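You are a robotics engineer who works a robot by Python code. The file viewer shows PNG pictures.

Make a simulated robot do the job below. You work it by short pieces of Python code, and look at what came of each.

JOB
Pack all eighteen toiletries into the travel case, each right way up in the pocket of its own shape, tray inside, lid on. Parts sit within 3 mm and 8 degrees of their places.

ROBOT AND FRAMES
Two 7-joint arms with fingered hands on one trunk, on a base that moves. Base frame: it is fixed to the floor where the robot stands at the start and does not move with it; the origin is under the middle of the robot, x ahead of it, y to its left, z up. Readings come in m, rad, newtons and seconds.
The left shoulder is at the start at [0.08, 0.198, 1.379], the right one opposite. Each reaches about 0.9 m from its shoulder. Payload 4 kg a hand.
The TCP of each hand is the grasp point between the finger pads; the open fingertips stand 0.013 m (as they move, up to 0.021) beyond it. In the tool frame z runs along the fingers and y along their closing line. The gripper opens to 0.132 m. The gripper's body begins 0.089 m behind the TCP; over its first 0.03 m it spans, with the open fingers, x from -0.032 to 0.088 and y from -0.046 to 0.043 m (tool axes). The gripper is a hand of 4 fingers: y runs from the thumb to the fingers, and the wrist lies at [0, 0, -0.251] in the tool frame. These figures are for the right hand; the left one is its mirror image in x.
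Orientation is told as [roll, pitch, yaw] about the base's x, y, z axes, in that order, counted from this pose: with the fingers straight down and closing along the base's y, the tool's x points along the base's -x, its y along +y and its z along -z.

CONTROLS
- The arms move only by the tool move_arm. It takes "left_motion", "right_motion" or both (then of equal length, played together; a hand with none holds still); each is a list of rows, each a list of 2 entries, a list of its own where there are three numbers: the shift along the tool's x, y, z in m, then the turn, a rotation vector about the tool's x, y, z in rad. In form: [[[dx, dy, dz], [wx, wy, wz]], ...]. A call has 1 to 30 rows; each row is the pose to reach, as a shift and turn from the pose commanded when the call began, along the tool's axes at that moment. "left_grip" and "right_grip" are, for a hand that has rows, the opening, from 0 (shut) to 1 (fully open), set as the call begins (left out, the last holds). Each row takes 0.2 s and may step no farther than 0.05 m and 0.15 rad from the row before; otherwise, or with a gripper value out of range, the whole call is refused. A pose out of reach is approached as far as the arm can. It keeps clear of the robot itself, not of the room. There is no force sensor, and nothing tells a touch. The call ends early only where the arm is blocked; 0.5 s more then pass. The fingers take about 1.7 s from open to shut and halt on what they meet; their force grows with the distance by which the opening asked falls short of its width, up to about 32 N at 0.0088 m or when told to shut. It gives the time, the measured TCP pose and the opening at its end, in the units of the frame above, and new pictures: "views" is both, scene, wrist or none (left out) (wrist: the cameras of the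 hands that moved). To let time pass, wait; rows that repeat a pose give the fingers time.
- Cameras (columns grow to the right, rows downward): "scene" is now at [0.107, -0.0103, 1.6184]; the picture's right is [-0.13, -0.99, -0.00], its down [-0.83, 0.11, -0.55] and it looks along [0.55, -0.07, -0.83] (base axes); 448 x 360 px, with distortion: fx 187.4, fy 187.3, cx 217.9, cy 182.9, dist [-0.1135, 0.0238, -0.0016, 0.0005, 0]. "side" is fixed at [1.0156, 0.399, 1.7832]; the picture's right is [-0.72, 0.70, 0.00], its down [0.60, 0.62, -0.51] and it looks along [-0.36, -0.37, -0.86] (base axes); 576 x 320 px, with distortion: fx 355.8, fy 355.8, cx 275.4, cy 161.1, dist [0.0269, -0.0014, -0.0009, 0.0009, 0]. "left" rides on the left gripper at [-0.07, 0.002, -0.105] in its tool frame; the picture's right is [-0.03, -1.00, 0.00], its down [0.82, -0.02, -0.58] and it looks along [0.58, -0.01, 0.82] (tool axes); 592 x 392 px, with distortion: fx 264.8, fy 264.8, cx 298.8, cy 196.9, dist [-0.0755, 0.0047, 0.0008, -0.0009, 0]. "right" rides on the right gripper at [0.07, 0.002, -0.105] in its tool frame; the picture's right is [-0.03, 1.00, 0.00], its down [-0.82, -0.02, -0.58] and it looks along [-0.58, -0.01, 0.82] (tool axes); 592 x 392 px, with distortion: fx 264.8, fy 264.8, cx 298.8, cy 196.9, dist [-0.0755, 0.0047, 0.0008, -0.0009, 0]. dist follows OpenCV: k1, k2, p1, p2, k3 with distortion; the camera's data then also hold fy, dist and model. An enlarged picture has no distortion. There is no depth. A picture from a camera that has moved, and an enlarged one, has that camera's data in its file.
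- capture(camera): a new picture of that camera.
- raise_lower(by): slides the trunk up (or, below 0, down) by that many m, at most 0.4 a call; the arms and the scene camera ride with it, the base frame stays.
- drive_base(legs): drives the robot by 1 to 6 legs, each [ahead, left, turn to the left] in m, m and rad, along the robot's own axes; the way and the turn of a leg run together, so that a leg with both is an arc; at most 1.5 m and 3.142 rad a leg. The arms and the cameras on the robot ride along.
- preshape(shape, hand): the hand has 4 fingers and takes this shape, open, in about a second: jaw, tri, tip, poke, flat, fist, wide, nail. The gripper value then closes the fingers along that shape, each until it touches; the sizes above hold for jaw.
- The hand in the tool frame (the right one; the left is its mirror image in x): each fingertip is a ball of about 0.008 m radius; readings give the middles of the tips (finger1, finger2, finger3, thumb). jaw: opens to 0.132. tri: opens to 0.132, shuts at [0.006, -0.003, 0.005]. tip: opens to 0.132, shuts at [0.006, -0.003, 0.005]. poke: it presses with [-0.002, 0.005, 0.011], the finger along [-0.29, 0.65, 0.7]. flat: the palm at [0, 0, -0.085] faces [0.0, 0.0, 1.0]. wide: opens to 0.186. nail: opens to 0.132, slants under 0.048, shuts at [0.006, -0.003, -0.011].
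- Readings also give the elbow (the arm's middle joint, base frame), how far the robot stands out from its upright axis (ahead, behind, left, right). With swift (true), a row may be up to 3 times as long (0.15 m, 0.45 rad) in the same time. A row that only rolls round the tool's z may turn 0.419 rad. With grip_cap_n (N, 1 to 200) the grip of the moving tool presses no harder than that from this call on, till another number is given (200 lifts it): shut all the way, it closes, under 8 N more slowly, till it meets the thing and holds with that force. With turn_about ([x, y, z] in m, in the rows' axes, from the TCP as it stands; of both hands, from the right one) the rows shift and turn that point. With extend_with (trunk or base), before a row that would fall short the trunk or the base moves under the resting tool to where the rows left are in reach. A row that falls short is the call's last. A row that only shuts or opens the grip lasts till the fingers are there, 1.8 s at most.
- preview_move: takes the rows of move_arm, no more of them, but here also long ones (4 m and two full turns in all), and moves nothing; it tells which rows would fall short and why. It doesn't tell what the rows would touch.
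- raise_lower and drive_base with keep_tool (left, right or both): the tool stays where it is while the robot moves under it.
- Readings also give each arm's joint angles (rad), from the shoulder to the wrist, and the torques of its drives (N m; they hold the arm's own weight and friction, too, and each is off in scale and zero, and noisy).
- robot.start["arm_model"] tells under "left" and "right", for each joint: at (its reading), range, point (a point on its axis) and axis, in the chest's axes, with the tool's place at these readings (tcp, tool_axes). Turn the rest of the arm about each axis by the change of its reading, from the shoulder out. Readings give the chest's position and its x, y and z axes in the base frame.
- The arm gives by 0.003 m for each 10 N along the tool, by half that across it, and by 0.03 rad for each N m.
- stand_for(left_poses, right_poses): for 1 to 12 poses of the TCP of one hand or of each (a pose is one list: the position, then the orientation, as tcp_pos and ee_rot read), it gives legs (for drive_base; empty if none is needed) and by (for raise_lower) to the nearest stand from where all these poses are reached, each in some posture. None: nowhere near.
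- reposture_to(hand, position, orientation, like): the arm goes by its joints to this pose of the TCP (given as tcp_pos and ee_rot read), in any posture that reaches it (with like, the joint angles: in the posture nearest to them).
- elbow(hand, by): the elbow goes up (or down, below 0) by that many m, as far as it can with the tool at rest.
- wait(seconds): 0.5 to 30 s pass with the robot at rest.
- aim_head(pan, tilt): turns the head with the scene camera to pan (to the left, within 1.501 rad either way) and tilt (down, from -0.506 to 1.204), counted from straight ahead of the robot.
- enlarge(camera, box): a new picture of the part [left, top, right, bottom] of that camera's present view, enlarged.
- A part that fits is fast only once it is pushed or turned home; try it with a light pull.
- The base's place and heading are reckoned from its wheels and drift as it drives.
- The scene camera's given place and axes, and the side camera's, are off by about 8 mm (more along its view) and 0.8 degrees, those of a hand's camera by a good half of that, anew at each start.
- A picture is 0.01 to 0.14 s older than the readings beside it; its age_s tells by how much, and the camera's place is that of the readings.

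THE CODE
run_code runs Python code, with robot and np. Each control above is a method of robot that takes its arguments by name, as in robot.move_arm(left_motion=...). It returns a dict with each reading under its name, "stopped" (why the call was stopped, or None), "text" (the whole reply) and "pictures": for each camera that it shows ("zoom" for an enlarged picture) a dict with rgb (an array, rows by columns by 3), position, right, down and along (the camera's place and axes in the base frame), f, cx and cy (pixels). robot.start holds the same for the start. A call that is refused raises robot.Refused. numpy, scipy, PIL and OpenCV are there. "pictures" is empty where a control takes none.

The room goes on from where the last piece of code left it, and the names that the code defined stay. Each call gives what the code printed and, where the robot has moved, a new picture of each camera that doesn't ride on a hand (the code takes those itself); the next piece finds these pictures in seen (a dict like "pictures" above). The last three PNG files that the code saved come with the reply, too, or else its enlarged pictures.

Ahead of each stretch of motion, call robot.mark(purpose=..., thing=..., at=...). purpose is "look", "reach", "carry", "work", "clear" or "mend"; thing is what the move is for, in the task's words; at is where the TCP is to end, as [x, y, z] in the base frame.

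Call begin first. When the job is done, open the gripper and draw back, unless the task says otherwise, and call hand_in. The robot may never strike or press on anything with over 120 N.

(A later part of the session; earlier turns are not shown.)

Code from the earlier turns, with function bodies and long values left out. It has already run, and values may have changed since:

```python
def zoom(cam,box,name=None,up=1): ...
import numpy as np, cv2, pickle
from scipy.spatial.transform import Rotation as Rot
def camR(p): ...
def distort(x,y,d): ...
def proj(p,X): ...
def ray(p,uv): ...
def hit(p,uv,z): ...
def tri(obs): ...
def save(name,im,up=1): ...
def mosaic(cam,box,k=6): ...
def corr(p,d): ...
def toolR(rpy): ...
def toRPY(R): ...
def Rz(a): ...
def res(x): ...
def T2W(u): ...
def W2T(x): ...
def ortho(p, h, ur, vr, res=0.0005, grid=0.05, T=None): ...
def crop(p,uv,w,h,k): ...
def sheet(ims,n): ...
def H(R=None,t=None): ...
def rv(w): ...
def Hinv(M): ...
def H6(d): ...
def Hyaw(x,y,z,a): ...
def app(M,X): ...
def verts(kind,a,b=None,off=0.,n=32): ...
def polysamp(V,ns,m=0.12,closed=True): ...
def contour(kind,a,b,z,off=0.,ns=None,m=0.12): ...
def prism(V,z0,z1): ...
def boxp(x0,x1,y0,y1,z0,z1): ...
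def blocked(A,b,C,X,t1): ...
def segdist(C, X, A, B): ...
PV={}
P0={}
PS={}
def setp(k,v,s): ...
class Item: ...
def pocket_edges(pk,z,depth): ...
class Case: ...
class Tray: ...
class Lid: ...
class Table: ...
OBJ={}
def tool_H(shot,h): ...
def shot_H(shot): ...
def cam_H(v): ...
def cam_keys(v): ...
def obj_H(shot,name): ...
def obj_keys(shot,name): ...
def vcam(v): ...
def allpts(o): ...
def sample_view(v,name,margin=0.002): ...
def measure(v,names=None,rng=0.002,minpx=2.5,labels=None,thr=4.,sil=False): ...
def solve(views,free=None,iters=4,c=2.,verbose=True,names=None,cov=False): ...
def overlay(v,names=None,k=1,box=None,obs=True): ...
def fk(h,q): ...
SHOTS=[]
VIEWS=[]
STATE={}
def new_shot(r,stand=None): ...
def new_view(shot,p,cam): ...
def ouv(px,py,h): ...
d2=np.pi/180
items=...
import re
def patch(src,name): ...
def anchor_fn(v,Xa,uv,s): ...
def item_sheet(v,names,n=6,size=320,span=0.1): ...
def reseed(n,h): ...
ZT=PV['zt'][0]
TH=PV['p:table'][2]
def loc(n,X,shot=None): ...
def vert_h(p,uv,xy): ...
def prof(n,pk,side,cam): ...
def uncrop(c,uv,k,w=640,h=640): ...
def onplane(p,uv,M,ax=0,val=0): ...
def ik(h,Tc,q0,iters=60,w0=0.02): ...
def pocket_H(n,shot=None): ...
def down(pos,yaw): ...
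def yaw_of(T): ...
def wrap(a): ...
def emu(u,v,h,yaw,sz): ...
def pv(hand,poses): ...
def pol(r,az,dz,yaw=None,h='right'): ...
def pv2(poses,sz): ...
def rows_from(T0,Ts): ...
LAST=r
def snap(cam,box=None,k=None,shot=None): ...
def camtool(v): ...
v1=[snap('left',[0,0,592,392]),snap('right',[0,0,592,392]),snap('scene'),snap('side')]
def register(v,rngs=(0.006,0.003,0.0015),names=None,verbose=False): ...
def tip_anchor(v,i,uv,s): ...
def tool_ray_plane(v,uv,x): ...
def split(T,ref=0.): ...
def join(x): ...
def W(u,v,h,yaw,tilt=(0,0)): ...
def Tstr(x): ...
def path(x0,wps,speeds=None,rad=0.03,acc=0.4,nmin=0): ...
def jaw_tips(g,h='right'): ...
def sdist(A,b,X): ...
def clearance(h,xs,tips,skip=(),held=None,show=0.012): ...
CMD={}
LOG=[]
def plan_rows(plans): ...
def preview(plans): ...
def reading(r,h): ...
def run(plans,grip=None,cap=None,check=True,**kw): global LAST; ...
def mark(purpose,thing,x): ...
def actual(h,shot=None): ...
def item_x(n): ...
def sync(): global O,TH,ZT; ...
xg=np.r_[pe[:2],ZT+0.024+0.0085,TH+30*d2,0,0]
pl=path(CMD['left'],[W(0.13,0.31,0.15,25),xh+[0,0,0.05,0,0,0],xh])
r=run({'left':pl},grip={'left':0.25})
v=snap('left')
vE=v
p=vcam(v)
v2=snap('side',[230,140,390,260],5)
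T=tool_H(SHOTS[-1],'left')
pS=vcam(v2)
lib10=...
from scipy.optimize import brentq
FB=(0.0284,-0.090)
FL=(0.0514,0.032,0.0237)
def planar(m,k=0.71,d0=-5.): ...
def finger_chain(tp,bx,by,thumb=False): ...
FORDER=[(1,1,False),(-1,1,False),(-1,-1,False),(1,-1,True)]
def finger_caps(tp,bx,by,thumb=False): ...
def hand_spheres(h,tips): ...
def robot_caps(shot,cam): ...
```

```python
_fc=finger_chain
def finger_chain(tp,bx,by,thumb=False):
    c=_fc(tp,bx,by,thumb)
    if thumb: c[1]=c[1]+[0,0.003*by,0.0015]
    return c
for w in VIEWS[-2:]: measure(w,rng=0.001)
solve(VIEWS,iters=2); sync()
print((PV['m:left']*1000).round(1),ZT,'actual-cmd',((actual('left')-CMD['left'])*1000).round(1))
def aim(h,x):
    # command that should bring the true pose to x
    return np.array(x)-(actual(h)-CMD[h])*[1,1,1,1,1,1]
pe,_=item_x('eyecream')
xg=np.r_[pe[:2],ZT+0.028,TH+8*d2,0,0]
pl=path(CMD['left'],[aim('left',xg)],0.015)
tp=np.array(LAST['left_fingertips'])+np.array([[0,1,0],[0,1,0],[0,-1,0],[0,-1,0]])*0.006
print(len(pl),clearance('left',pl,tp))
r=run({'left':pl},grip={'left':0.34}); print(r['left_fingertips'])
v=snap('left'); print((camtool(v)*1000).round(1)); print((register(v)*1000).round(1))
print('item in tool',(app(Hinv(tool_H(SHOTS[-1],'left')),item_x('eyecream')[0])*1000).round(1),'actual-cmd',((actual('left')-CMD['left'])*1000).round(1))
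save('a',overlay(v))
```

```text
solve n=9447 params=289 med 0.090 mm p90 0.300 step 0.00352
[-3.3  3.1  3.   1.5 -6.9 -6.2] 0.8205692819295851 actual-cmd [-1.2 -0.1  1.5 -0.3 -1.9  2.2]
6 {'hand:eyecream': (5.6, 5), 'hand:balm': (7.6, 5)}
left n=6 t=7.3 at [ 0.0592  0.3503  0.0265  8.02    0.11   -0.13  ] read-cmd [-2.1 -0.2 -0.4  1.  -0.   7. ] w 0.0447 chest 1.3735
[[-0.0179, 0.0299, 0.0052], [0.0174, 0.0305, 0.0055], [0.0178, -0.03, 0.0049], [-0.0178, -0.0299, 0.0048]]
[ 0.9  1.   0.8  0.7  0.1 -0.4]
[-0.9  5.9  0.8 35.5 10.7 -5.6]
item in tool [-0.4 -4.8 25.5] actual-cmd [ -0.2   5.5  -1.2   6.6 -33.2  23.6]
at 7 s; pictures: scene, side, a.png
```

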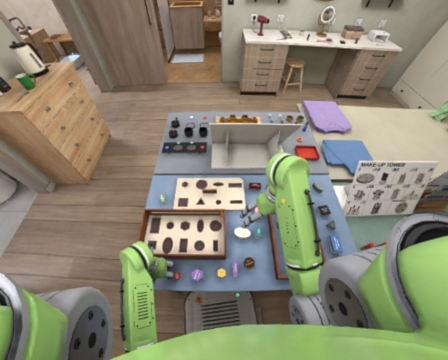

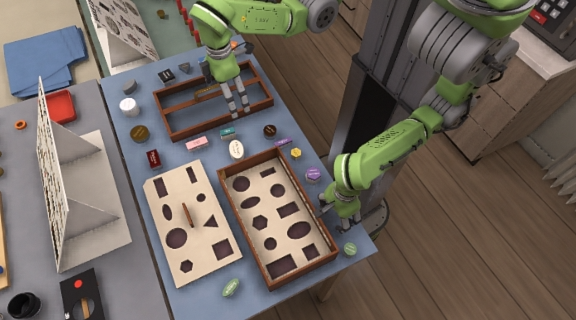

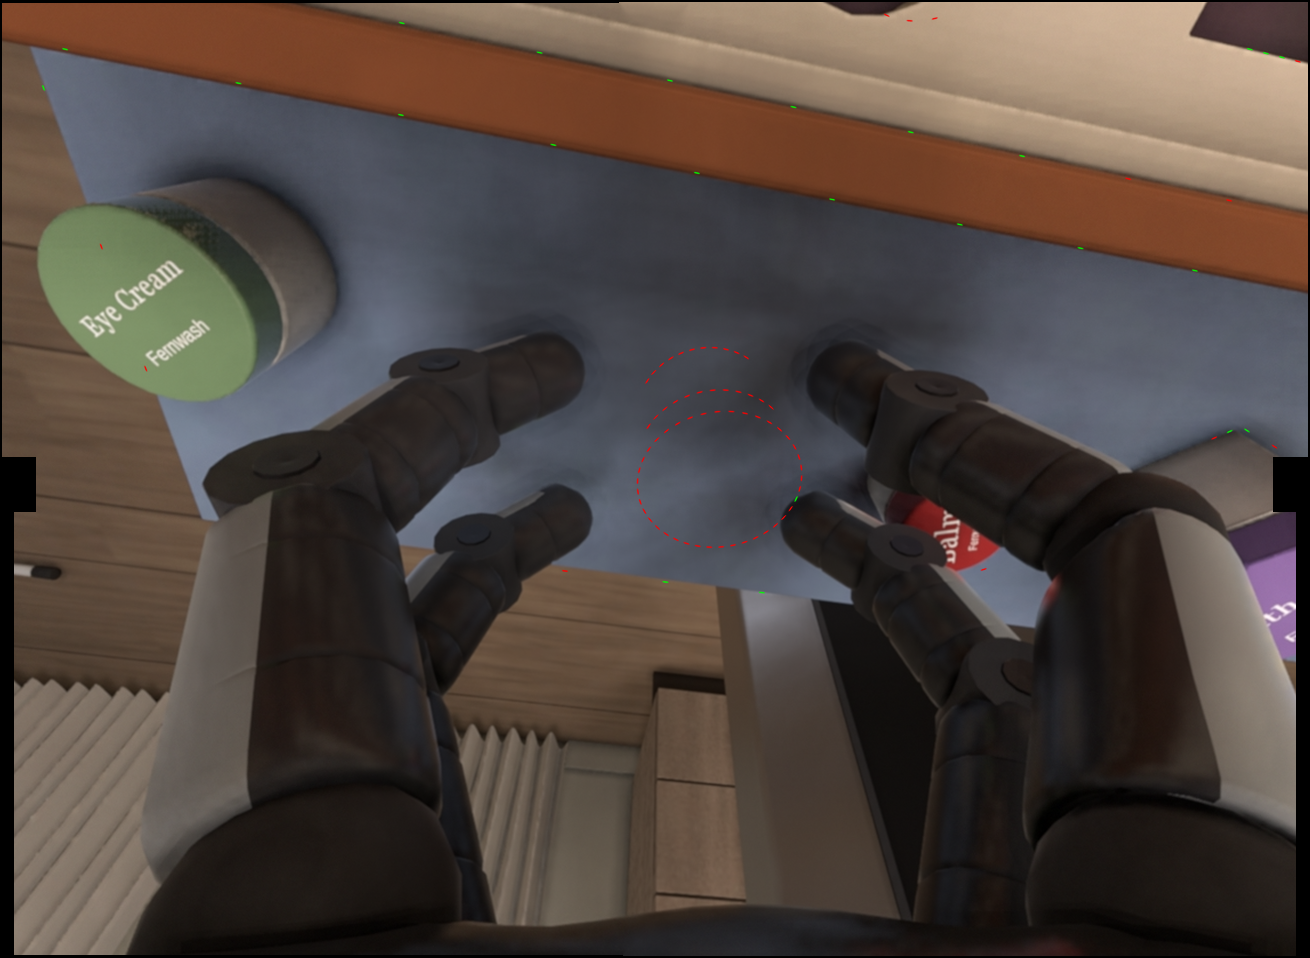

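```python
print(LAST['text'])
k=SHOTS[-1]['nz']['left']; PV[k][:]=0; v['obs']={}
vs=snap('side',[200,130,400,290],5); vc=snap('scene',[140,200,270,300],5)
save('a',overlay(vs,k=1.5)); save('b',overlay(vc,k=2)); save('c',overlay(v))
```

```text
t: 7.3
left_tcp_pos: [0.6274, 0.2423, 0.8467]
left_ee_rot: [0.001, 0.005, -0.176]
left_width: 0.0447
left_shape: jaw
left_fingertips: [[-0.0179, 0.0299, 0.0052], [0.0174, 0.0305, 0.0055], [0.0178, -0.03, 0.0049], [-0.0178, -0.0299, 0.0048]]
left_joint angles: [0.065, -0.909, 0.602, 1.99, 2.436, 2.077, -2.327]
left_joint torques: [-0.31, -1.6, 5.09, 4.69, 0.16, -0.11, 0.06]
left_elbow: [0.3216, 0.2803, 1.1003]
right_tcp_pos: [0.6537, -0.1658, 1.0362]
right_ee_rot: [-0.002, 0.0, -0.188]
right_width: 0.1319
right_shape: jaw
right_fingertips: [[0.0182, 0.074, 0.0053], [-0.0177, 0.0745, 0.0046], [-0.0182, -0.0738, 0.005], [0.0177, -0.0742, 0.0051]]
right_joint angles: [-0.038, -1.1, 1.679, 1.473, 1.871, 2.836, 0.337]
right_joint torques: [-1.42, 0.48, 11.16, 5.83, -0.1, -0.15, -0.2]
right_elbow: [0.3664, -0.1222, 1.1771]
left joints allow a turn about the tool's z of: [0.698, -5.411]
trunk travel left (down, up): [-0.788, 0.052]
robot x, y, heading: [0.3552, 0.0814, -0.194]
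stands out: [0.396, 0.275, 0.275, 0.275]
chest position: [0.3557, 0.0824, 1.3735]
chest axes: [[0.9823, -0.1875, -0.0003], [0.1875, 0.9823, 0.0], [0.0003, -0.0001, 1.0]]
head pan, tilt: [-0.133, 0.986]
at 7 s; pictures: a.png, b.png, c.png
```

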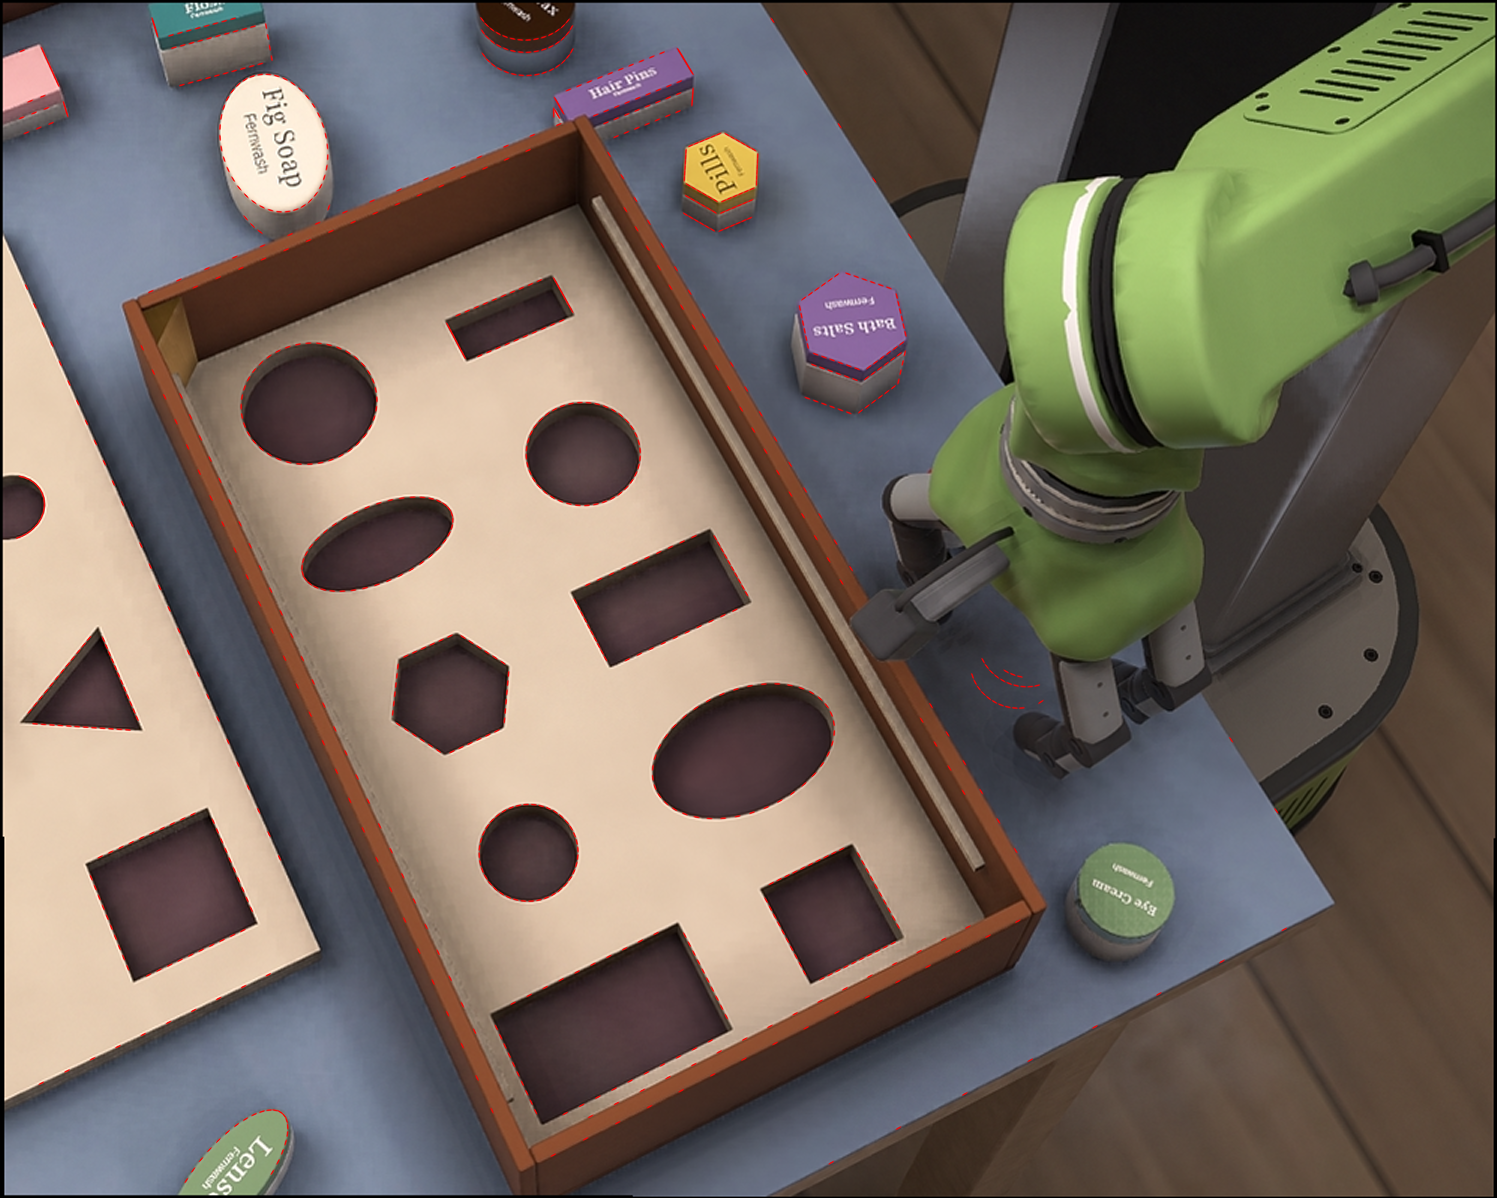

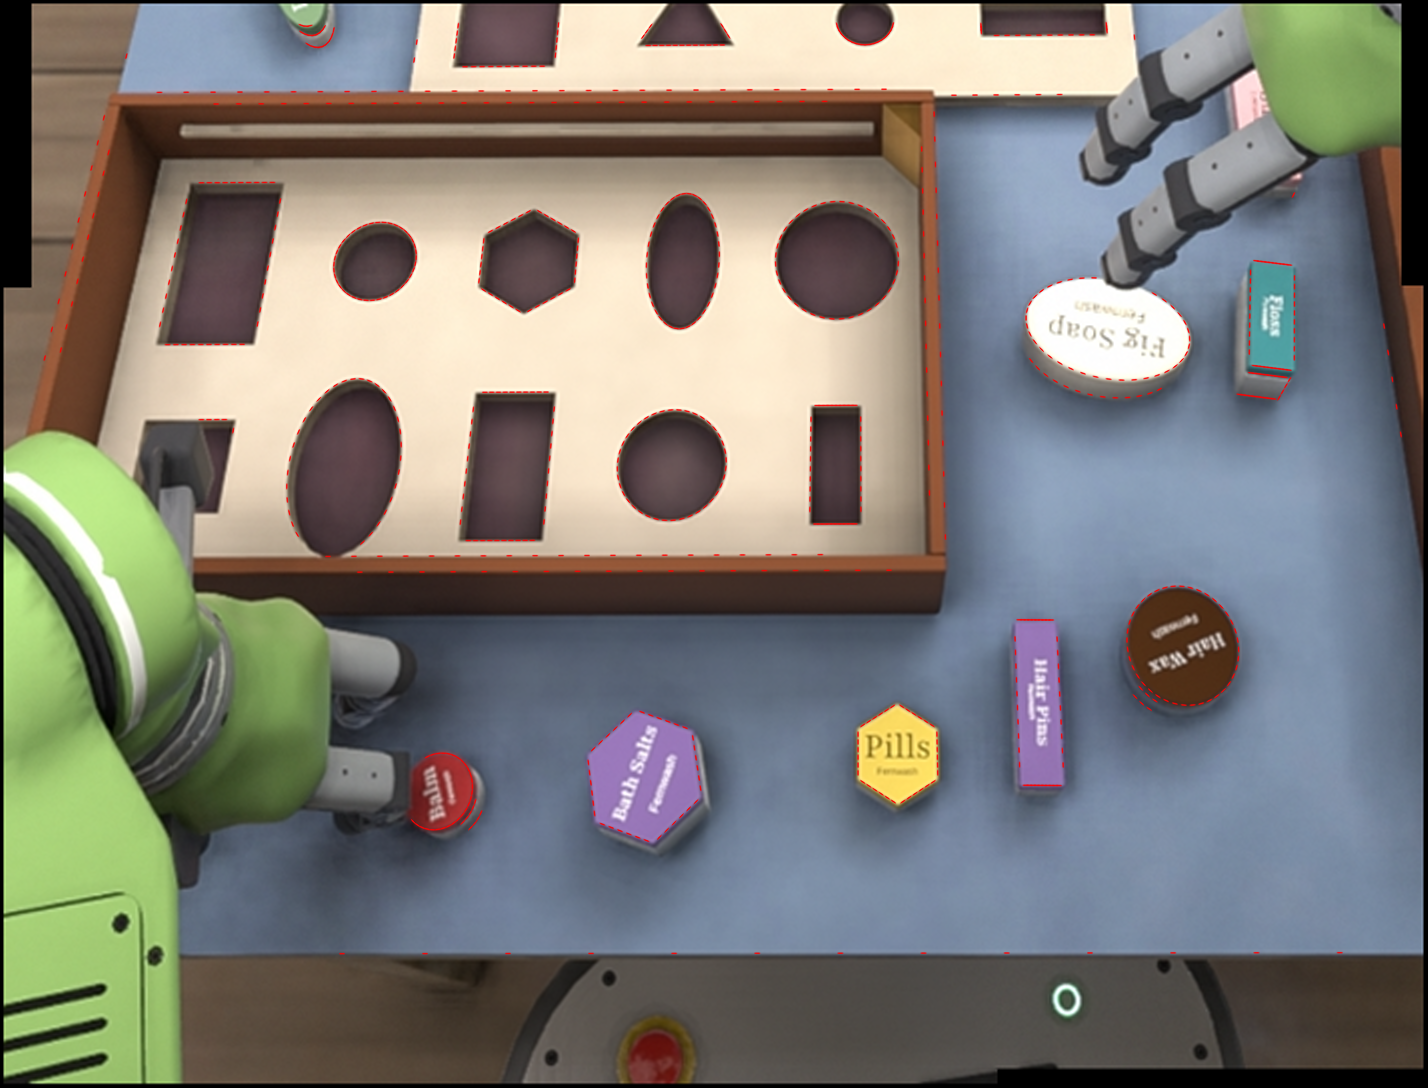

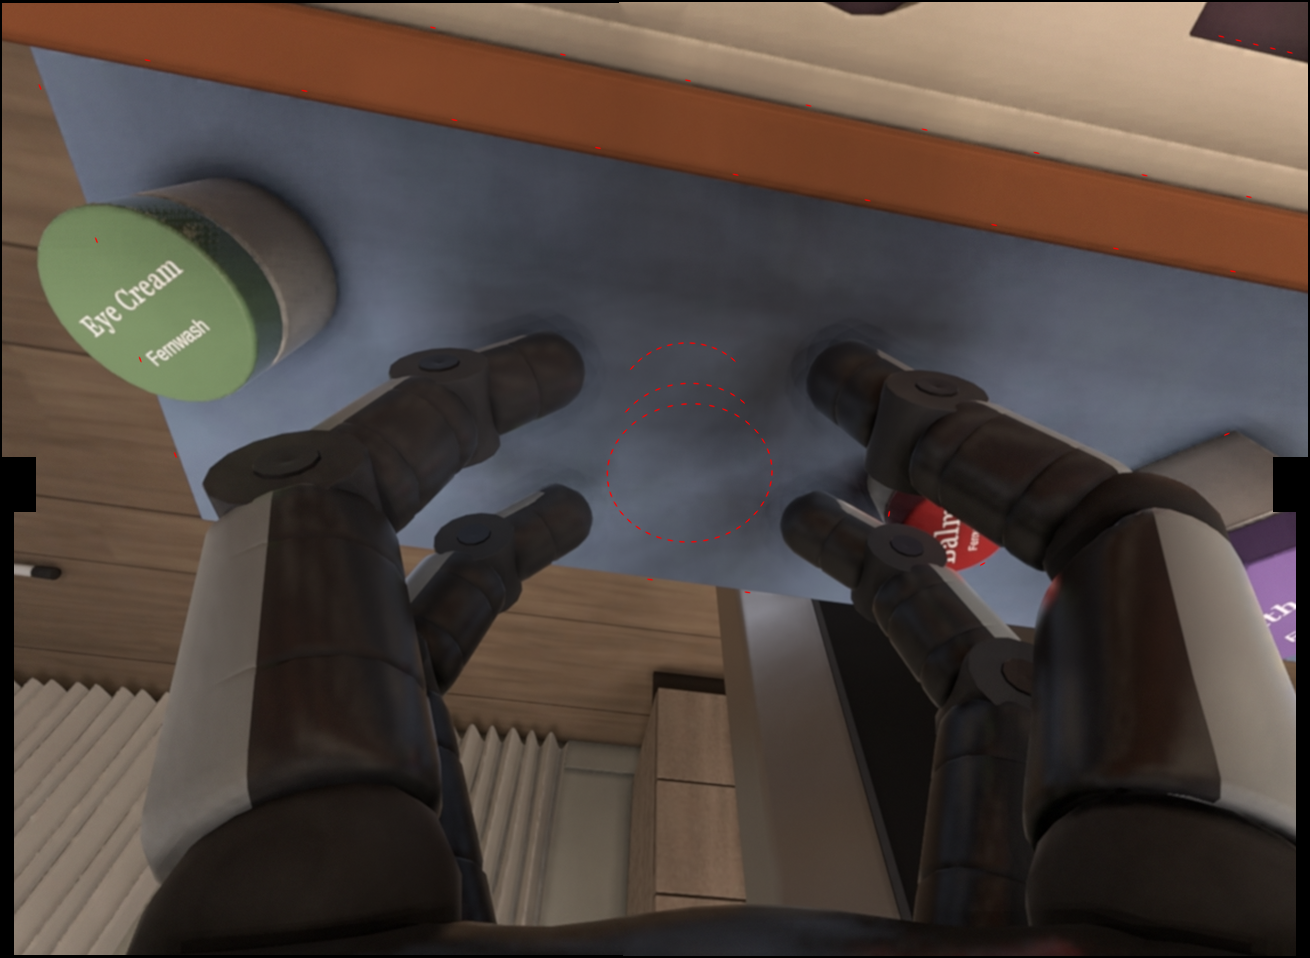

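```python
lib11=r'''
NPK=[0]
def newkey(n):
    NPK[0]+=1; return 'p:%s%d'%(n,NPK[0])
def set_state(n,st,shots=None):
    STATE[n]=st
    for s in shots or [SHOTS[-1]]: s['state'][n]=st
    for v in VIEWS:
        if any(v['shot'] is s for s in (shots or [SHOTS[-1]])): v.get('obs',{}).pop(n,None)
def on_table(n,xy,yaw):
    k=newkey(n); setp(k,[xy[0],xy[1],yaw],[0.03,0.03,0.3]); set_state(n,('table',k)); return k
def fit_obj(n,views,rngs=(0.004,0.002,0.001),verbose=False):
    k=STATE[n][1]
    for rng in rngs:
        for v in views: measure(v,[n],rng=rng,sil=rng>0.0025)
        sd=solve(views,free=lambda q:q==k,names=[n],verbose=verbose,cov=True,iters=3,c=4 if rng>0.0025 else 2)
    return sd[k]
'''
open('lib.py','a').write(lib11); exec(lib11)
Xc=hit(vcam(vs),(1126/1.5,890/1.5),ZT+0.0315); on_table('eyecream',Xc,0)
print(fit_obj('eyecream',[vs],verbose=True),W2T(item_x('eyecream')[0]))
print((register(v,(0.003,0.002,0.001),verbose=True)*1000).round(1)); print((register(vc,(0.003,0.0015))*1000).round(1)); measure(vs,rng=0.001)
solve(VIEWS,iters=2); sync(); print('actual-cmd',((actual('left')-CMD['left'])*1000).round(1))
pe,_=item_x('eyecream'); print(W2T(pe))
u_,v_=W2T(pe)[:2]
for tilt in[0,8,14]:
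    az=np.arctan2(v_-0.318,u_+0.093)+TH
    tl=np.array([-np.sin(az),np.cos(az)])*tilt*d2
    xg=np.r_[pe[:2],ZT+0.028,TH+8*d2,tl]; 
    x0=CMD['left']; pl=path(x0,[x0+[0,0,0.05,0,0,0],xg+[0,0,0.05,0,0,0],xg],rad=0.015)
    print(tilt,W2T(app(join(xg),[0,0,-0.251])).round(3),preview({'left':pl})[:330])
```

```text
solve n=32 params=3 med 0.219 mm p90 1.656 step 0.01913
solve n=60 params=3 med 0.126 mm p90 0.505 step 0.06719
solve n=59 params=3 med 0.108 mm p90 0.501 step 0.06310
[0.0001054  0.0001103  0.08494509] [0.07546822 0.44729058 0.        ]
solve n=49 params=6 med 0.098 mm p90 0.565 step 0.00036
solve n=99 params=6 med 0.251 mm p90 0.744 step 0.00040
solve n=93 params=6 med 0.178 mm p90 0.483 step 0.00009
[-0.5  0.1 -0.9  4.1  1.2 -0.3]
[-0.5 -0.5 -0.2 -0.2  0.4 -0.5]
solve n=11588 params=304 med 0.089 mm p90 0.299 step 0.05285
actual-cmd [-1.9 -0.3  0.1  0.9 -0.6  7.1]
[0.07550836 0.44786609 0.        ]
0 [0.076 0.448 0.279] left hand would fall short: row 3, 4, 5, 6, 7 (row 3: the arm would meet the robot's body; short by 0.024 m and 0.0 rad; another posture of the arm reaches the last pose; with extend_with the robot looks for a place from which the rows are in reach)
left fingertips at the last pose, as now bent (base frame): [[0.696, 0.357, 0.84
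8 [0.103 0.469 0.277] left hand would fall short: row 3, 4, 5, 6, 7 (row 3: the arm would meet the robot's body; short by 0.026 m and 0.035 rad; another posture of the arm reaches the last pose; with extend_with the robot looks for a place from which the rows are in reach)
left fingertips at the last pose, as now bent (base frame): [[0.695, 0.357, 0.
14 [0.124 0.485 0.272] left hand would fall short: row 3, 4, 5, 6, 7 (row 3: the arm would meet the robot's body; short by 0.027 m and 0.052 rad; another posture of the arm reaches the last pose; with extend_with the robot looks for a place from which the rows are in reach)
left fingertips at the last pose, as now bent (base frame): [[0.694, 0.356, 0.
at 7 s; pictures: scene, side
```

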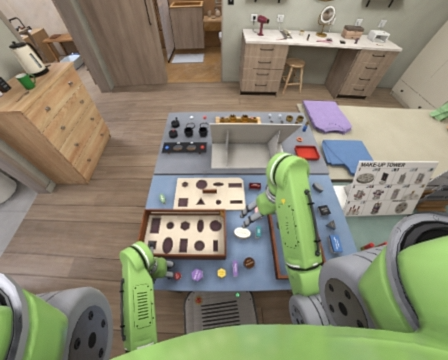

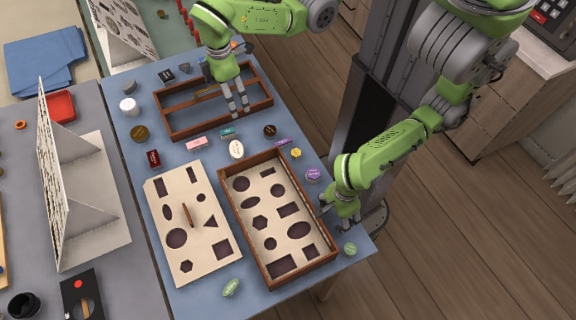

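```python
for k_ in PV:
    if k_.startswith('p:') and re.sub(r'\d','',k_[2:]) in items and items[re.sub(r'\d','',k_[2:])][0]=='circ': PS[k_][2]=1e-6; P0[k_][2]=PV[k_][2]
def pvw(h,wps,**kw):
    pl=path(CMD[h],wps,**kw); pl=pl[np.unique(np.linspace(0,len(pl)-1,min(len(pl),30)).round().astype(int))]
    return len(pl),preview({h:pl}).split('\n')[0][:230]
for tilt in[0,6,10,14,18,24]:
    tl=np.array([-np.sin(az),np.cos(az)])*tilt*d2
    xg=np.r_[pe[:2],ZT+0.028,TH+38*d2,tl]; x0=CMD['left']
    print(tilt,pvw('left',[x0+[0,0,0.08,0,0,0],W(0.2,0.37,0.115,20,tl*0.5),W(0.18,0.50,0.115,38,tl),W(0.1,0.47,0.08,38,tl),xg+[0,0,0.03,0,0,0],xg]))
```

```text
0 (14, 'every row is in reach')
6 (14, 'every row is in reach')
10 (14, 'every row is in reach')
14 (14, 'every row is in reach')
18 (14, 'every row is in reach')
24 (14, 'every row is in reach')
at 7 s; pictures: scene, side
```

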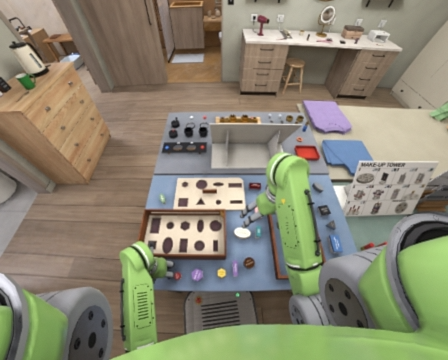

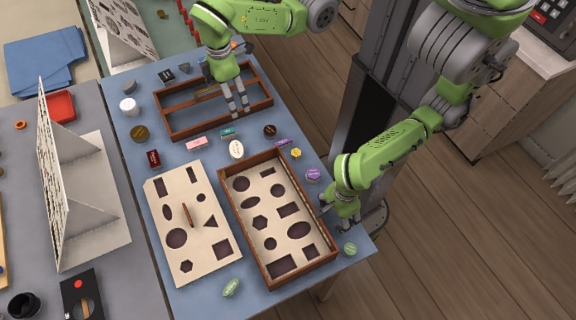

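```python
x0=CMD['left']; xg=np.r_[pe[:2],ZT+0.028,TH+8*d2,0,0]
tp=np.array(LAST['left_fingertips'])
for (a,b) in[((0.10,0.37),(0.11,0.45)),((0.13,0.37),(0.13,0.47)),((0.16,0.37),(0.15,0.48)),((0.18,0.38),(0.17,0.49))]:
  for hh in[0.105]:
    wps=[x0+[0,0,0.075,0,0,0],W(*a,hh,8),W(*b,hh,8),W(0.076,0.452,hh-0.005,8),xg+[0,0,0.035,0,0,0]]
    back=[xg,xg+[0,0,0.09,0,0,0],W(*b,0.12,8),W(0.257,0.34,0.12,5),W(0.257,0.34,0.04,0)]
    print(a,b,pvw('left',wps,rad=0.02),clearance('left',path(x0,wps,rad=0.02),tp),pvw('left',wps+back,rad=0.02))
```

```text
(0.1, 0.37) (0.11, 0.45) (8, "left hand would fall short: row 6 (row 6: the arm would meet the robot's body; short by 0.032 m and 0.0 rad; another posture of the arm reaches the last pose; with extend_with the robot looks for a place from which the rows are in") {'hand:balm': (10.5, 0), 'hand:case0': (8.0, 5), 'hand:case4': (10.5, 7)} (17, "left hand would fall short: row 6, 9, 10 (row 6: the arm would meet the robot's body; short by 0.029 m and 0.0 rad; another posture of the arm reaches the last pose; with extend_with the robot looks for a place from which the rows")
(0.13, 0.37) (0.13, 0.47) (10, "left hand would fall short: row 7, 8 (row 7: the arm would meet the robot's body; short by 0.011 m and 0.0 rad; another posture of the arm reaches the last pose; with extend_with the robot looks for a place from which the rows are") {'hand:balm': (9.9, 0), 'hand:case0': (8.7, 7), 'hand:case4': (10.5, 9)} (19, "left hand would fall short: row 7, 8, 10, 11, 12 (row 7: the arm would meet the robot's body; short by 0.016 m and 0.0 rad; another posture of the arm reaches the last pose; with extend_with the robot looks for a place from which ")
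(0.16, 0.37) (0.15, 0.48) (11, "left hand would fall short: row 8, 9, 10 (row 8: the arm would meet the robot's body; short by 0.01 m and 0.0 rad; another posture of the arm reaches the last pose; with extend_with the robot looks for a place from which the rows ") {'hand:balm': (10.3, 0), 'hand:case0': (8.2, 8), 'hand:case4': (10.5, 10)} (21, "left hand would fall short: row 9, 12, 13, 14 (row 9: the arm would meet the robot's body; short by 0.043 m and 0.0 rad; another posture of the arm reaches the last pose; with extend_with the robot looks for a place from which the")
(0.18, 0.38) (0.17, 0.49) (12, "left hand would fall short: row 9, 10, 11, 12 (row 9: the arm would meet the robot's body; short by 0.01 m and 0.0 rad; another posture of the arm reaches the last pose; with extend_with the robot looks for a place from which the ") {'hand:balm': (10.3, 0), 'hand:case0': (8.2, 9), 'hand:case4': (10.5, 11)} (22, "left hand would fall short: row 9, 10, 13, 14, 15 (row 9: the arm would meet the robot's body; short by 0.01 m and 0.0 rad; another posture of the arm reaches the last pose; with extend_with the robot looks for a place from which ")
at 7 s; pictures: scene, side
```

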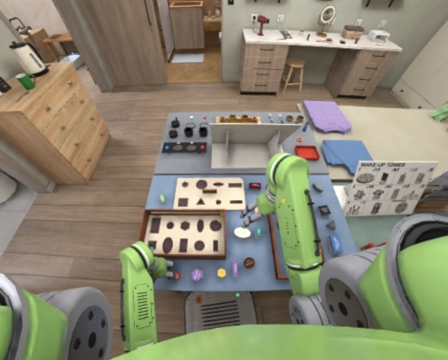

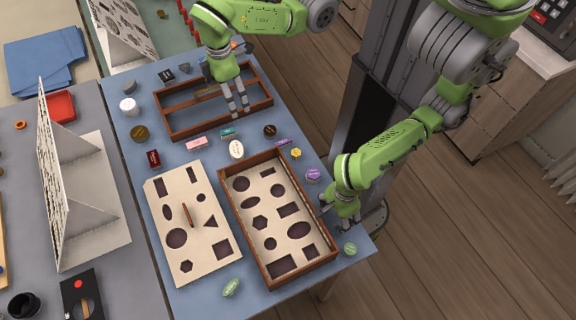

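```python
dz=np.array([0,0,-0.052,0,0,0])
for (a,b) in[(None,None),((0.10,0.37),(0.11,0.45)),((0.13,0.37),(0.13,0.47))]:
    if a is None: wps=[x0+[0,0,0.075,0,0,0]+dz,W(0.076,0.448,0.10,8)+dz,xg+dz]; b=(0.12,0.44)
    else: wps=[x0+[0,0,0.075,0,0,0]+dz,W(*a,0.105,8)+dz,W(*b,0.105,8)+dz,W(0.076,0.452,0.1,8)+dz,xg+dz]
    back=[xg+[0,0,0.09,0,0,0]+dz,W(*b,0.12,8)+dz,W(0.257,0.34,0.12,5)+dz,W(0.257,0.34,0.04,0)+dz]
    print(a,b,pvw('left',wps+back,rad=0.02))
# right hand option, left parked
pl_l=path(x0,[x0+[0,0,0.09,0,0,0],W(0.27,0.36,0.12,20),W(0.25,0.6,0.12,60),W(0.08,0.68,0.12,80)],nmin=28)
pl_r=path(CMD['right'],[CMD['right']+[0,0,-0.02,0,0,0],W(0.3,-0.02,0.14,10),W(0.2,0.3,0.13,20),W(0.076,0.448,0.11,0),W(0.076,0.448,0.028,0)],nmin=28,speeds=[0.002,0.02,0.045,0.045,0.045])
pl_r=pl_r[np.linspace(0,len(pl_r)-1,28).round().astype(int)]
print(preview({'left':pl_l,'right':pl_r}))
```

```text
None (0.12, 0.44) (15, "left hand would fall short: row 2, 3, 4, 5, 6, 7, 8, 9 (row 2: the arm would meet the robot's body; short by 0.012 m and 0.0 rad; another posture of the arm reaches the last pose; with extend_with the robot looks for a place from ")
(0.1, 0.37) (0.11, 0.45) (16, 'every row is in reach')
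(0.13, 0.37) (0.13, 0.47) (18, 'every row is in reach')
every row is in reach
at 7 s; pictures: scene, side
```

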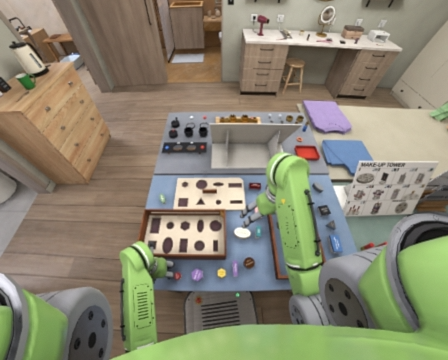

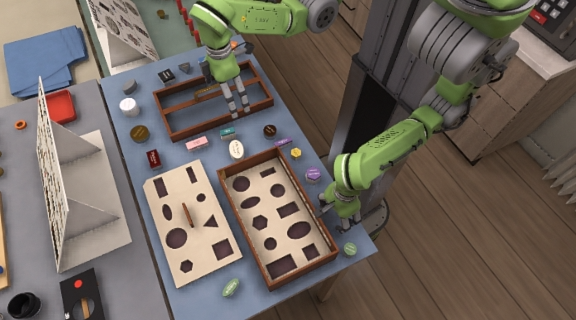

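```python
def trunk(by,**kw):
    global LAST
    z0=LAST['chest position'][2]; r=robot.raise_lower(by=by,**kw); LAST=r; dzc=r['chest position'][2]-z0
    for h in CMD:
        if kw.get('keep_tool') not in(h,'both'): CMD[h][2]+=dzc
        print(h,'read-cmd',((reading(r,h)-CMD[h])*1000).round(1))
    print('trunk',dzc,r['stopped'],r['chest position']); LOG.append((new_shot(r),{h:CMD[h].copy() for h in CMD}))
mark('mend','eye cream',xg)
trunk(0.05)
x0=CMD['left'].copy(); bias=np.array([-0.0015,-0.0003,0.0005,0,0,0.004])
xh=xg+[0,0,0.03,0,0,0]-bias
pl=path(x0,[x0+[0,0,0.028,0,0,0],W(0.115,0.37,0.107,8),W(0.12,0.46,0.107,8),W(0.076,0.452,0.1,8),xh],rad=0.02)
print(clearance('left',pl,tp))
r=run({'left':pl}); print(r['left_fingertips'])
v=snap('left'); print((camtool(v)*1000).round(1)); print((register(v,(0.003,0.002,0.001))*1000).round(1))
print('item in tool',(app(Hinv(tool_H(SHOTS[-1],'left')),item_x('eyecream')[0])*1000).round(1),'actual-cmd',((actual('left')-CMD['left'])*1000).round(1))
save('a',overlay(v))
```

```text
left read-cmd [-1.2 -0.5 -2.7  5.  -2.2  6.3]
right read-cmd [-0.5 -0.4 -2.7 -0.7 -2.   0.4]
trunk 0.05300000000000016 None [0.3562, 0.0824, 1.4265]
{'hand:case0': (7.2, 7), 'hand:case4': (8.7, 7)}
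left n=8 t=10.1 at [ 0.0768  0.4486  0.0575  8.      0.     -0.23  ] read-cmd [-28.9 -85.8  46.6   5.   -0.6   6.1] w 0.0448 chest 1.4242
STOPPED stopped in row 4 (left hand): the arm was blocked (arm near the robot's body); the commanded pose is now the measured one t: 10.1
left_tcp_pos: [0.6478, 0.2447, 0.9243]
left_ee_rot: [-0.001, 0.002, -0.172]
left_width: 0.0448
left_shape: jaw
left_fingertips: [[-0.0179, 0.0299, 0.0052], [0.0174, 0.0305, 0.0055], [0.0178, -0.03, 0.0049], [-0.0178, -0.0299, 0.0048]]
left_joint angles: [0.093, -0.82, 0.586, 2.042, 2.314, 2.279, -2.473]
left_joint torques: [0.22, -0.83, 5.55, 4.5, 0.09, -0.16, 0.04]
left_elbow: [0.3449, 0.2747, 1.1365]
right_tcp_pos: [0.6534, -0.1653, 1.0861]
right_ee_rot: [-0.002, 0.0, -0.188]
right_width: 0.1319
right_shape: jaw
right_fingertips: [[0.0182, 0.074, 0.0053], [-0.0177, 0.0745, 0.0046], [-0.0182, -0.0738, 0.005], [0.0177, -0.0742, 0.0051]]
right_joint angles: [-0.038, -1.1, 1.679, 1.473, 1.873, 2.833, 0.339]
right_joint torques: [-1.16, 0.28, 10.73, 6.0, -0.03, -0.2, -0.13]
right_elbow: [0.372, -0.1225, 1.231]
left joints allow a turn about the tool's z of: [0.524, -5.585]
trunk travel left (down, up): [-0.834, 0.006]
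robot x, y, heading: [0.3553, 0.0814, -0.194]
stands out: [0.396, 0.275, 0.28, 0.275]
chest position: [0.354, 0.0831, 1.4242]
chest axes: [[0.9823, -0.1876, 0.0005], [0.1876, 0.9823, 0.0], [-0.0005, 0.0001, 1.0]]
head pan, tilt: [-0.133, 0.986]
stopped in row 4 (left hand): the arm was blocked (arm near the robot's body); the commanded pose is now the measured one
[[-0.0179, 0.0299, 0.0052], [0.0174, 0.0305, 0.0055], [0.0178, -0.03, 0.0049], [-0.0178, -0.0299, 0.0048]]
[ 0.6 -1.   0.5  3.1 -1.8 -0.7]
[-1.1 -0.2  0.6  0.1  4.3  1.1]
item in tool [-11.8  89.2 103.3] actual-cmd [-27.8 -86.1  46.    3.9  -0.   10.4]
at 10 s; pictures: scene, side, a.png
```

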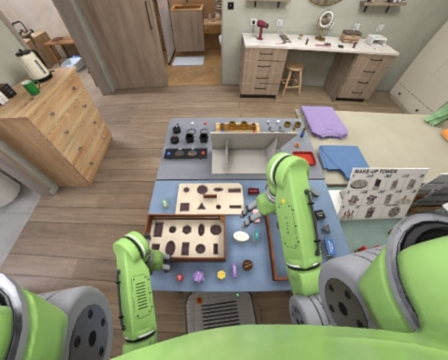

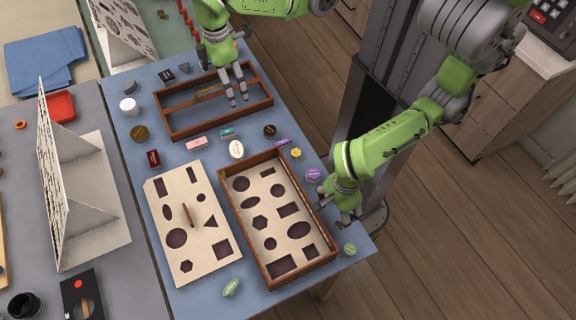

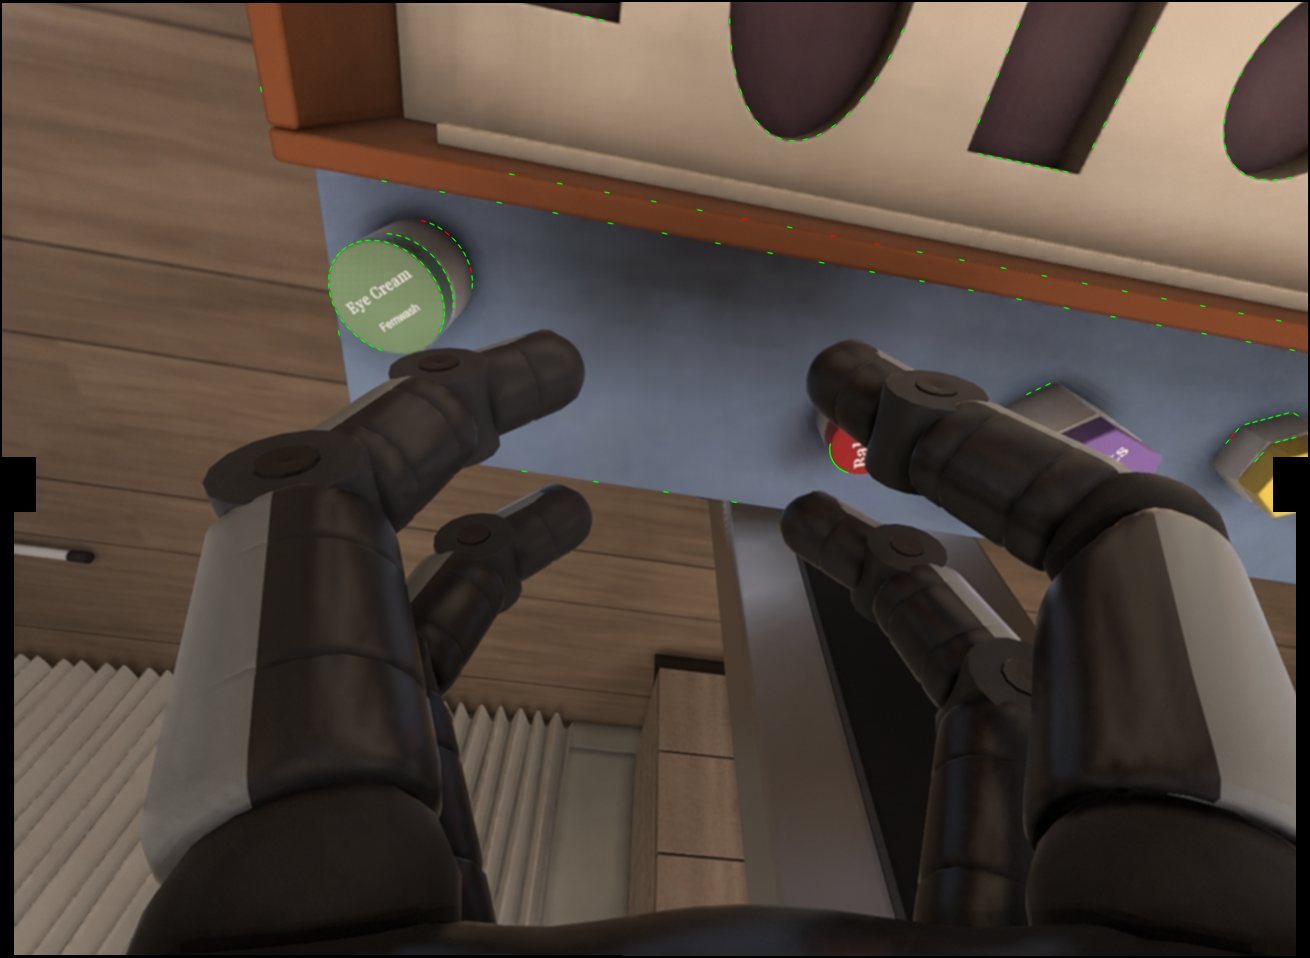

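```python
lib12=r'''
NST=[0]
def drive(legs,keep=None):
    global LAST
    b0=LAST['chest position']; a0=np.array(LAST['chest axes'])
    r=robot.drive_base(legs=legs,**({'keep_tool':keep} if keep else {})); LAST=r
    NST[0]+=1; k='stand%d'%NST[0]; setp(k,np.zeros(3),[0.01,0.01,0.01])
    for s in SHOTS:
        if not s.get('stand'): s['stand']=k
    LOG.append((new_shot(r),None))
    for h in CMD:
        x=reading(r,h); print(h,Tstr(x)); x[4:]=CMD[h][4:]; CMD[h]=x
    print(r['stopped'],r['robot x, y, heading'],r['chest position']); return r
'''
open('lib.py','a').write(lib12); exec(lib12)
measure(v,rng=0.001); solve(VIEWS,iters=1)
CMD['left']=actual('left'); CMD['right'][2]-=0.0025
mark('mend','eye cream',xg)
r=drive([[-0.13,0,0]],keep='left')
vs_=[snap('left'),snap('scene',[150,130,330,260],4)]
for w in vs_: print((register(w,(0.004,0.002,0.001))*1000).round(1))
solve(VIEWS,iters=3); sync(); print((PV['stand1']*1000).round(1),(PV['m:left']*1000).round(1),ZT)
for h in CMD: print(h,((actual(h)-CMD[h])*1000).round(1))
pe,_=item_x('eyecream'); xg=np.r_[pe[:2],ZT+0.028,TH+8*d2,0,0]
x0=CMD['left']=actual('left')
pl=path(x0,[xg+[0,0,0.074,0,0,0],xg+[0,0,0.03,0,0,0]],rad=0.025); print(len(pl),preview({'left':pl}),clearance('left',pl,tp))
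```

```text
solve n=11763 params=310 med 0.087 mm p90 0.292 step 0.00200
left [ 0.0776  0.3582  0.1036  8.17   -0.02    0.24  ]
right [ 0.0805 -0.0463  0.2648  7.32   -0.09    0.13  ]
None [0.2323, 0.1074, -0.194] [0.2282, 0.1069, 1.4238]
[ 0.4  0.2  0.2  0.3  2.9 -0.7]
[ 1.3  0.  -0.1 -0.1 -1.2 -0.6]
solve n=13351 params=325 med 0.095 mm p90 0.327 step 0.00029
[ 0.3  0.6 -1. ] [-3.9  2.7  2.8 -0.2 -5.9 -6.7] 0.8201893985797841
left [ 0.1  0.2 -0.2 -0.2  0.2  1.4]
right [ 0.   0.   0.   0.  -1.6  2.3]
6 every row is in reach {'hand:case0': (8.5, 5), 'hand:case4': (10.1, 5)}
at 13 s; pictures: scene, side, 284_zoom.png, 285_zoom.png, 286_zoom.png
```

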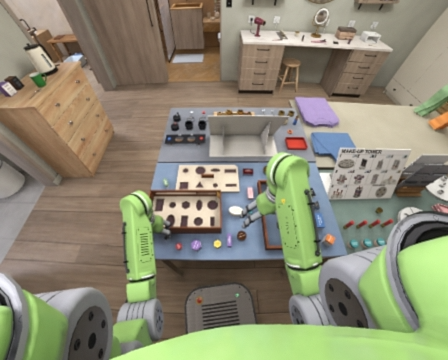

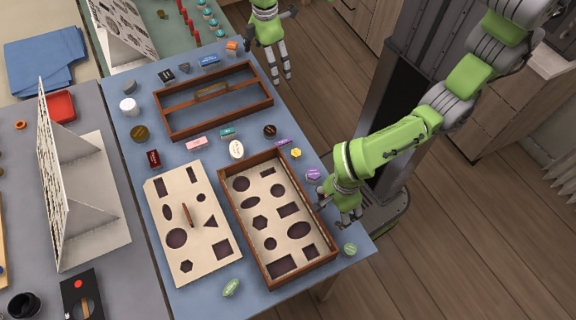

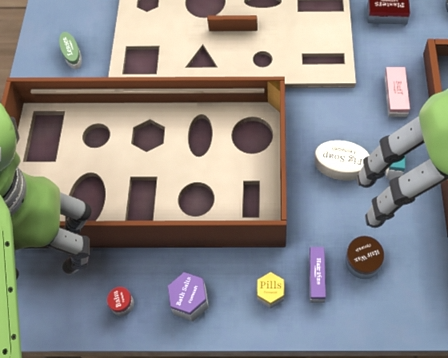

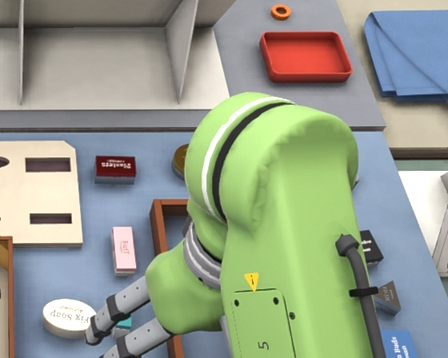

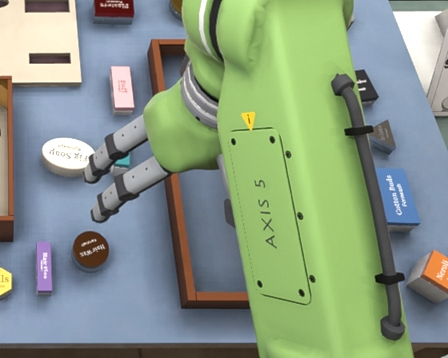

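```python
def show(v,name='a',k=0.75,c=(690,440),w=1000,hh=720,names=None):
    save(name,overlay(v,names,k,[c[0]-w/2,c[1]-hh/2,c[0]+w/2,c[1]+hh/2]))
def look(h,n=None,rngs=(0.003,0.002,0.001),names=None):
    v=snap(h); nz=register(v,rngs,names=names)
    s='nz %s act-cmd %s'%((nz*1000).round(1),((actual(h)-CMD[h])*1000).round(1))
    if n: s+=' item in tool %s'%((app(Hinv(tool_H(SHOTS[-1],h)),item_x(n)[0])*1000).round(1))
    print(s); return v
pl=path(x0,[xg+[0,0,0.074,0,0,0],xg+[0,0,0.03,0,0,0],xg],speeds=[0.04,0.025,0.01],rad=[0.025,0.005]); print(len(pl),clearance('left',pl,tp))
r=run({'left':pl}); print(r['left_fingertips'])
v=look('left','eyecream'); show(v)
```

```text
9 {'hand:eyecream': (10.1, 7), 'hand:case0': (4.9, 7), 'hand:case4': (6.4, 8), 'hand:case6': (11.3, 8)}
left n=9 t=16.1 at [0.0754 0.4481 0.028  8.     0.     0.    ] read-cmd [-0.9  0.9  0.2  4.1  1.3 -4.3] w 0.0448 chest 1.4237
[[-0.0179, 0.0299, 0.0052], [0.0174, 0.0305, 0.0055], [0.0178, -0.03, 0.0049], [-0.0178, -0.0299, 0.0048]]
nz [-0.5 -0.5 -0.2  3.3  1.3 -1.1] act-cmd [-0.5  0.3  0.5  5.1 -1.7 -2.5] item in tool [-0.5 -0.2 28.5]
at 16 s; pictures: scene, side, a.png
```

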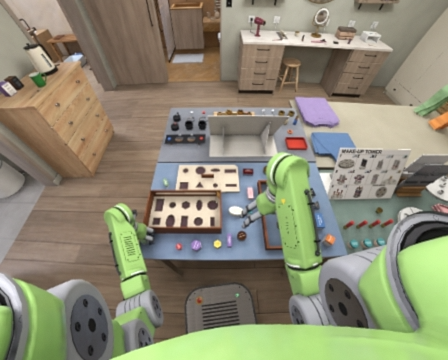

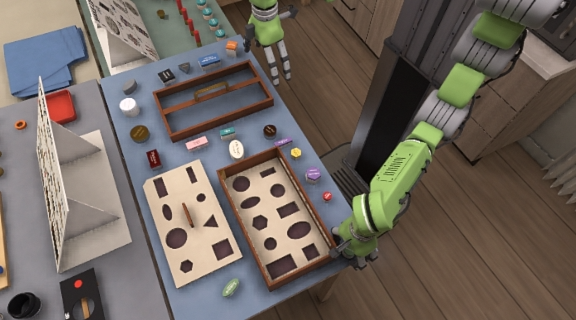

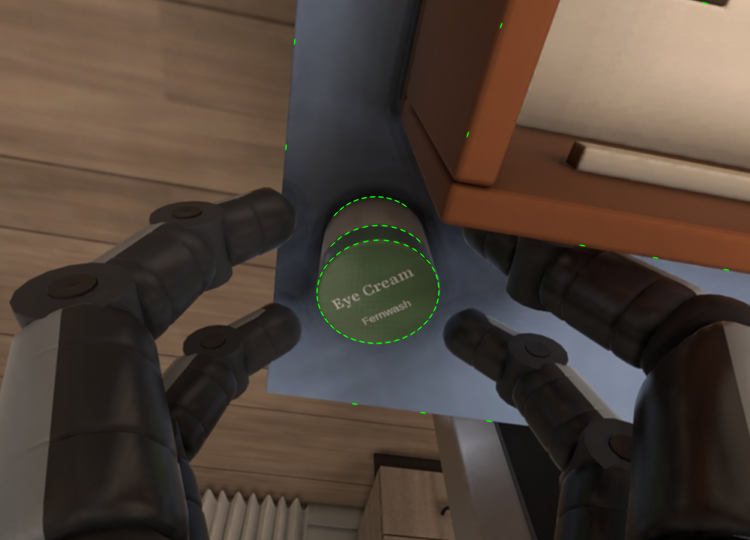

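```python
lib13=r'''
def in_hand(h,n,sig=(0.003,0.05)):
    shot=SHOTS[-1]; M=Hinv(tool_H(shot,h))@obj_H(dict(shot,state=STATE),n)
    k=newkey(n); circ=getattr(OBJ[n],'kind','')=='circ'
    setp(k,np.zeros(6),[sig[0]]*3+[sig[1],sig[1],1e-6 if circ else sig[1]]); set_state(n,('hand',k,M,h)); return k
def held_H(n):
    st=STATE[n]; return st[2]@H6(PV[st[1]])
def pose_str(M): 
    w=Rot.from_matrix(M[:3,:3]).as_rotvec(); return '%s mm, rot %s deg'%((M[:3,3]*1000).round(2),np.degrees(w).round(2))
def grab(h,n,cap=10,g=0.):
    r=run({h:[CMD[h]]},grip={h:g},cap=cap,check=False); print((np.array(r[h+'_fingertips'])*1000).round(1).tolist()); in_hand(h,n); return r
def rel_to(n,M): return Hinv(M)@obj_H(SHOTS[-1],n)
'''
open('lib.py','a').write(lib13); exec(lib13)
M0=obj_H(SHOTS[-1],'eyecream')
mark('reach','eye cream',CMD['left'])
grab('left','eyecream')
v=look('left'); sd=fit_obj('eyecream',[v],(0.003,0.002,0.001),True); print(pose_str(rel_to('eyecream',M0)),(sd*1000).round(2)); show(v)
```

```text
left n=1 t=17.8 at [0.0754 0.4481 0.028  8.     0.     0.    ] read-cmd [-0.4  1.4  0.1  4.1  1.3 -4.3] w 0.0145 chest 1.4236
[[-18.3, 12.7, 4.4], [18.7, 12.7, 3.2], [18.2, -14.1, 5.5], [-19.4, -13.6, 4.6]]
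nz [-0.3 -0.6 -0.3  3.8  1.5 -2.6] act-cmd [-0.2  0.7  0.4  6.7 -2.2 -2.2]
solve n=20 params=6 med 0.106 mm p90 0.318 step 0.00026
solve n=31 params=6 med 0.108 mm p90 0.258 step 0.00047
solve n=33 params=6 med 0.093 mm p90 0.270 step 0.00067
[-0.18 -0.43  0.87] mm, rot [-0.92  0.79  0.15] deg [ 0.33  0.6   0.42 21.94  8.03  0.  ]
at 18 s; pictures: scene, side, a.png
```

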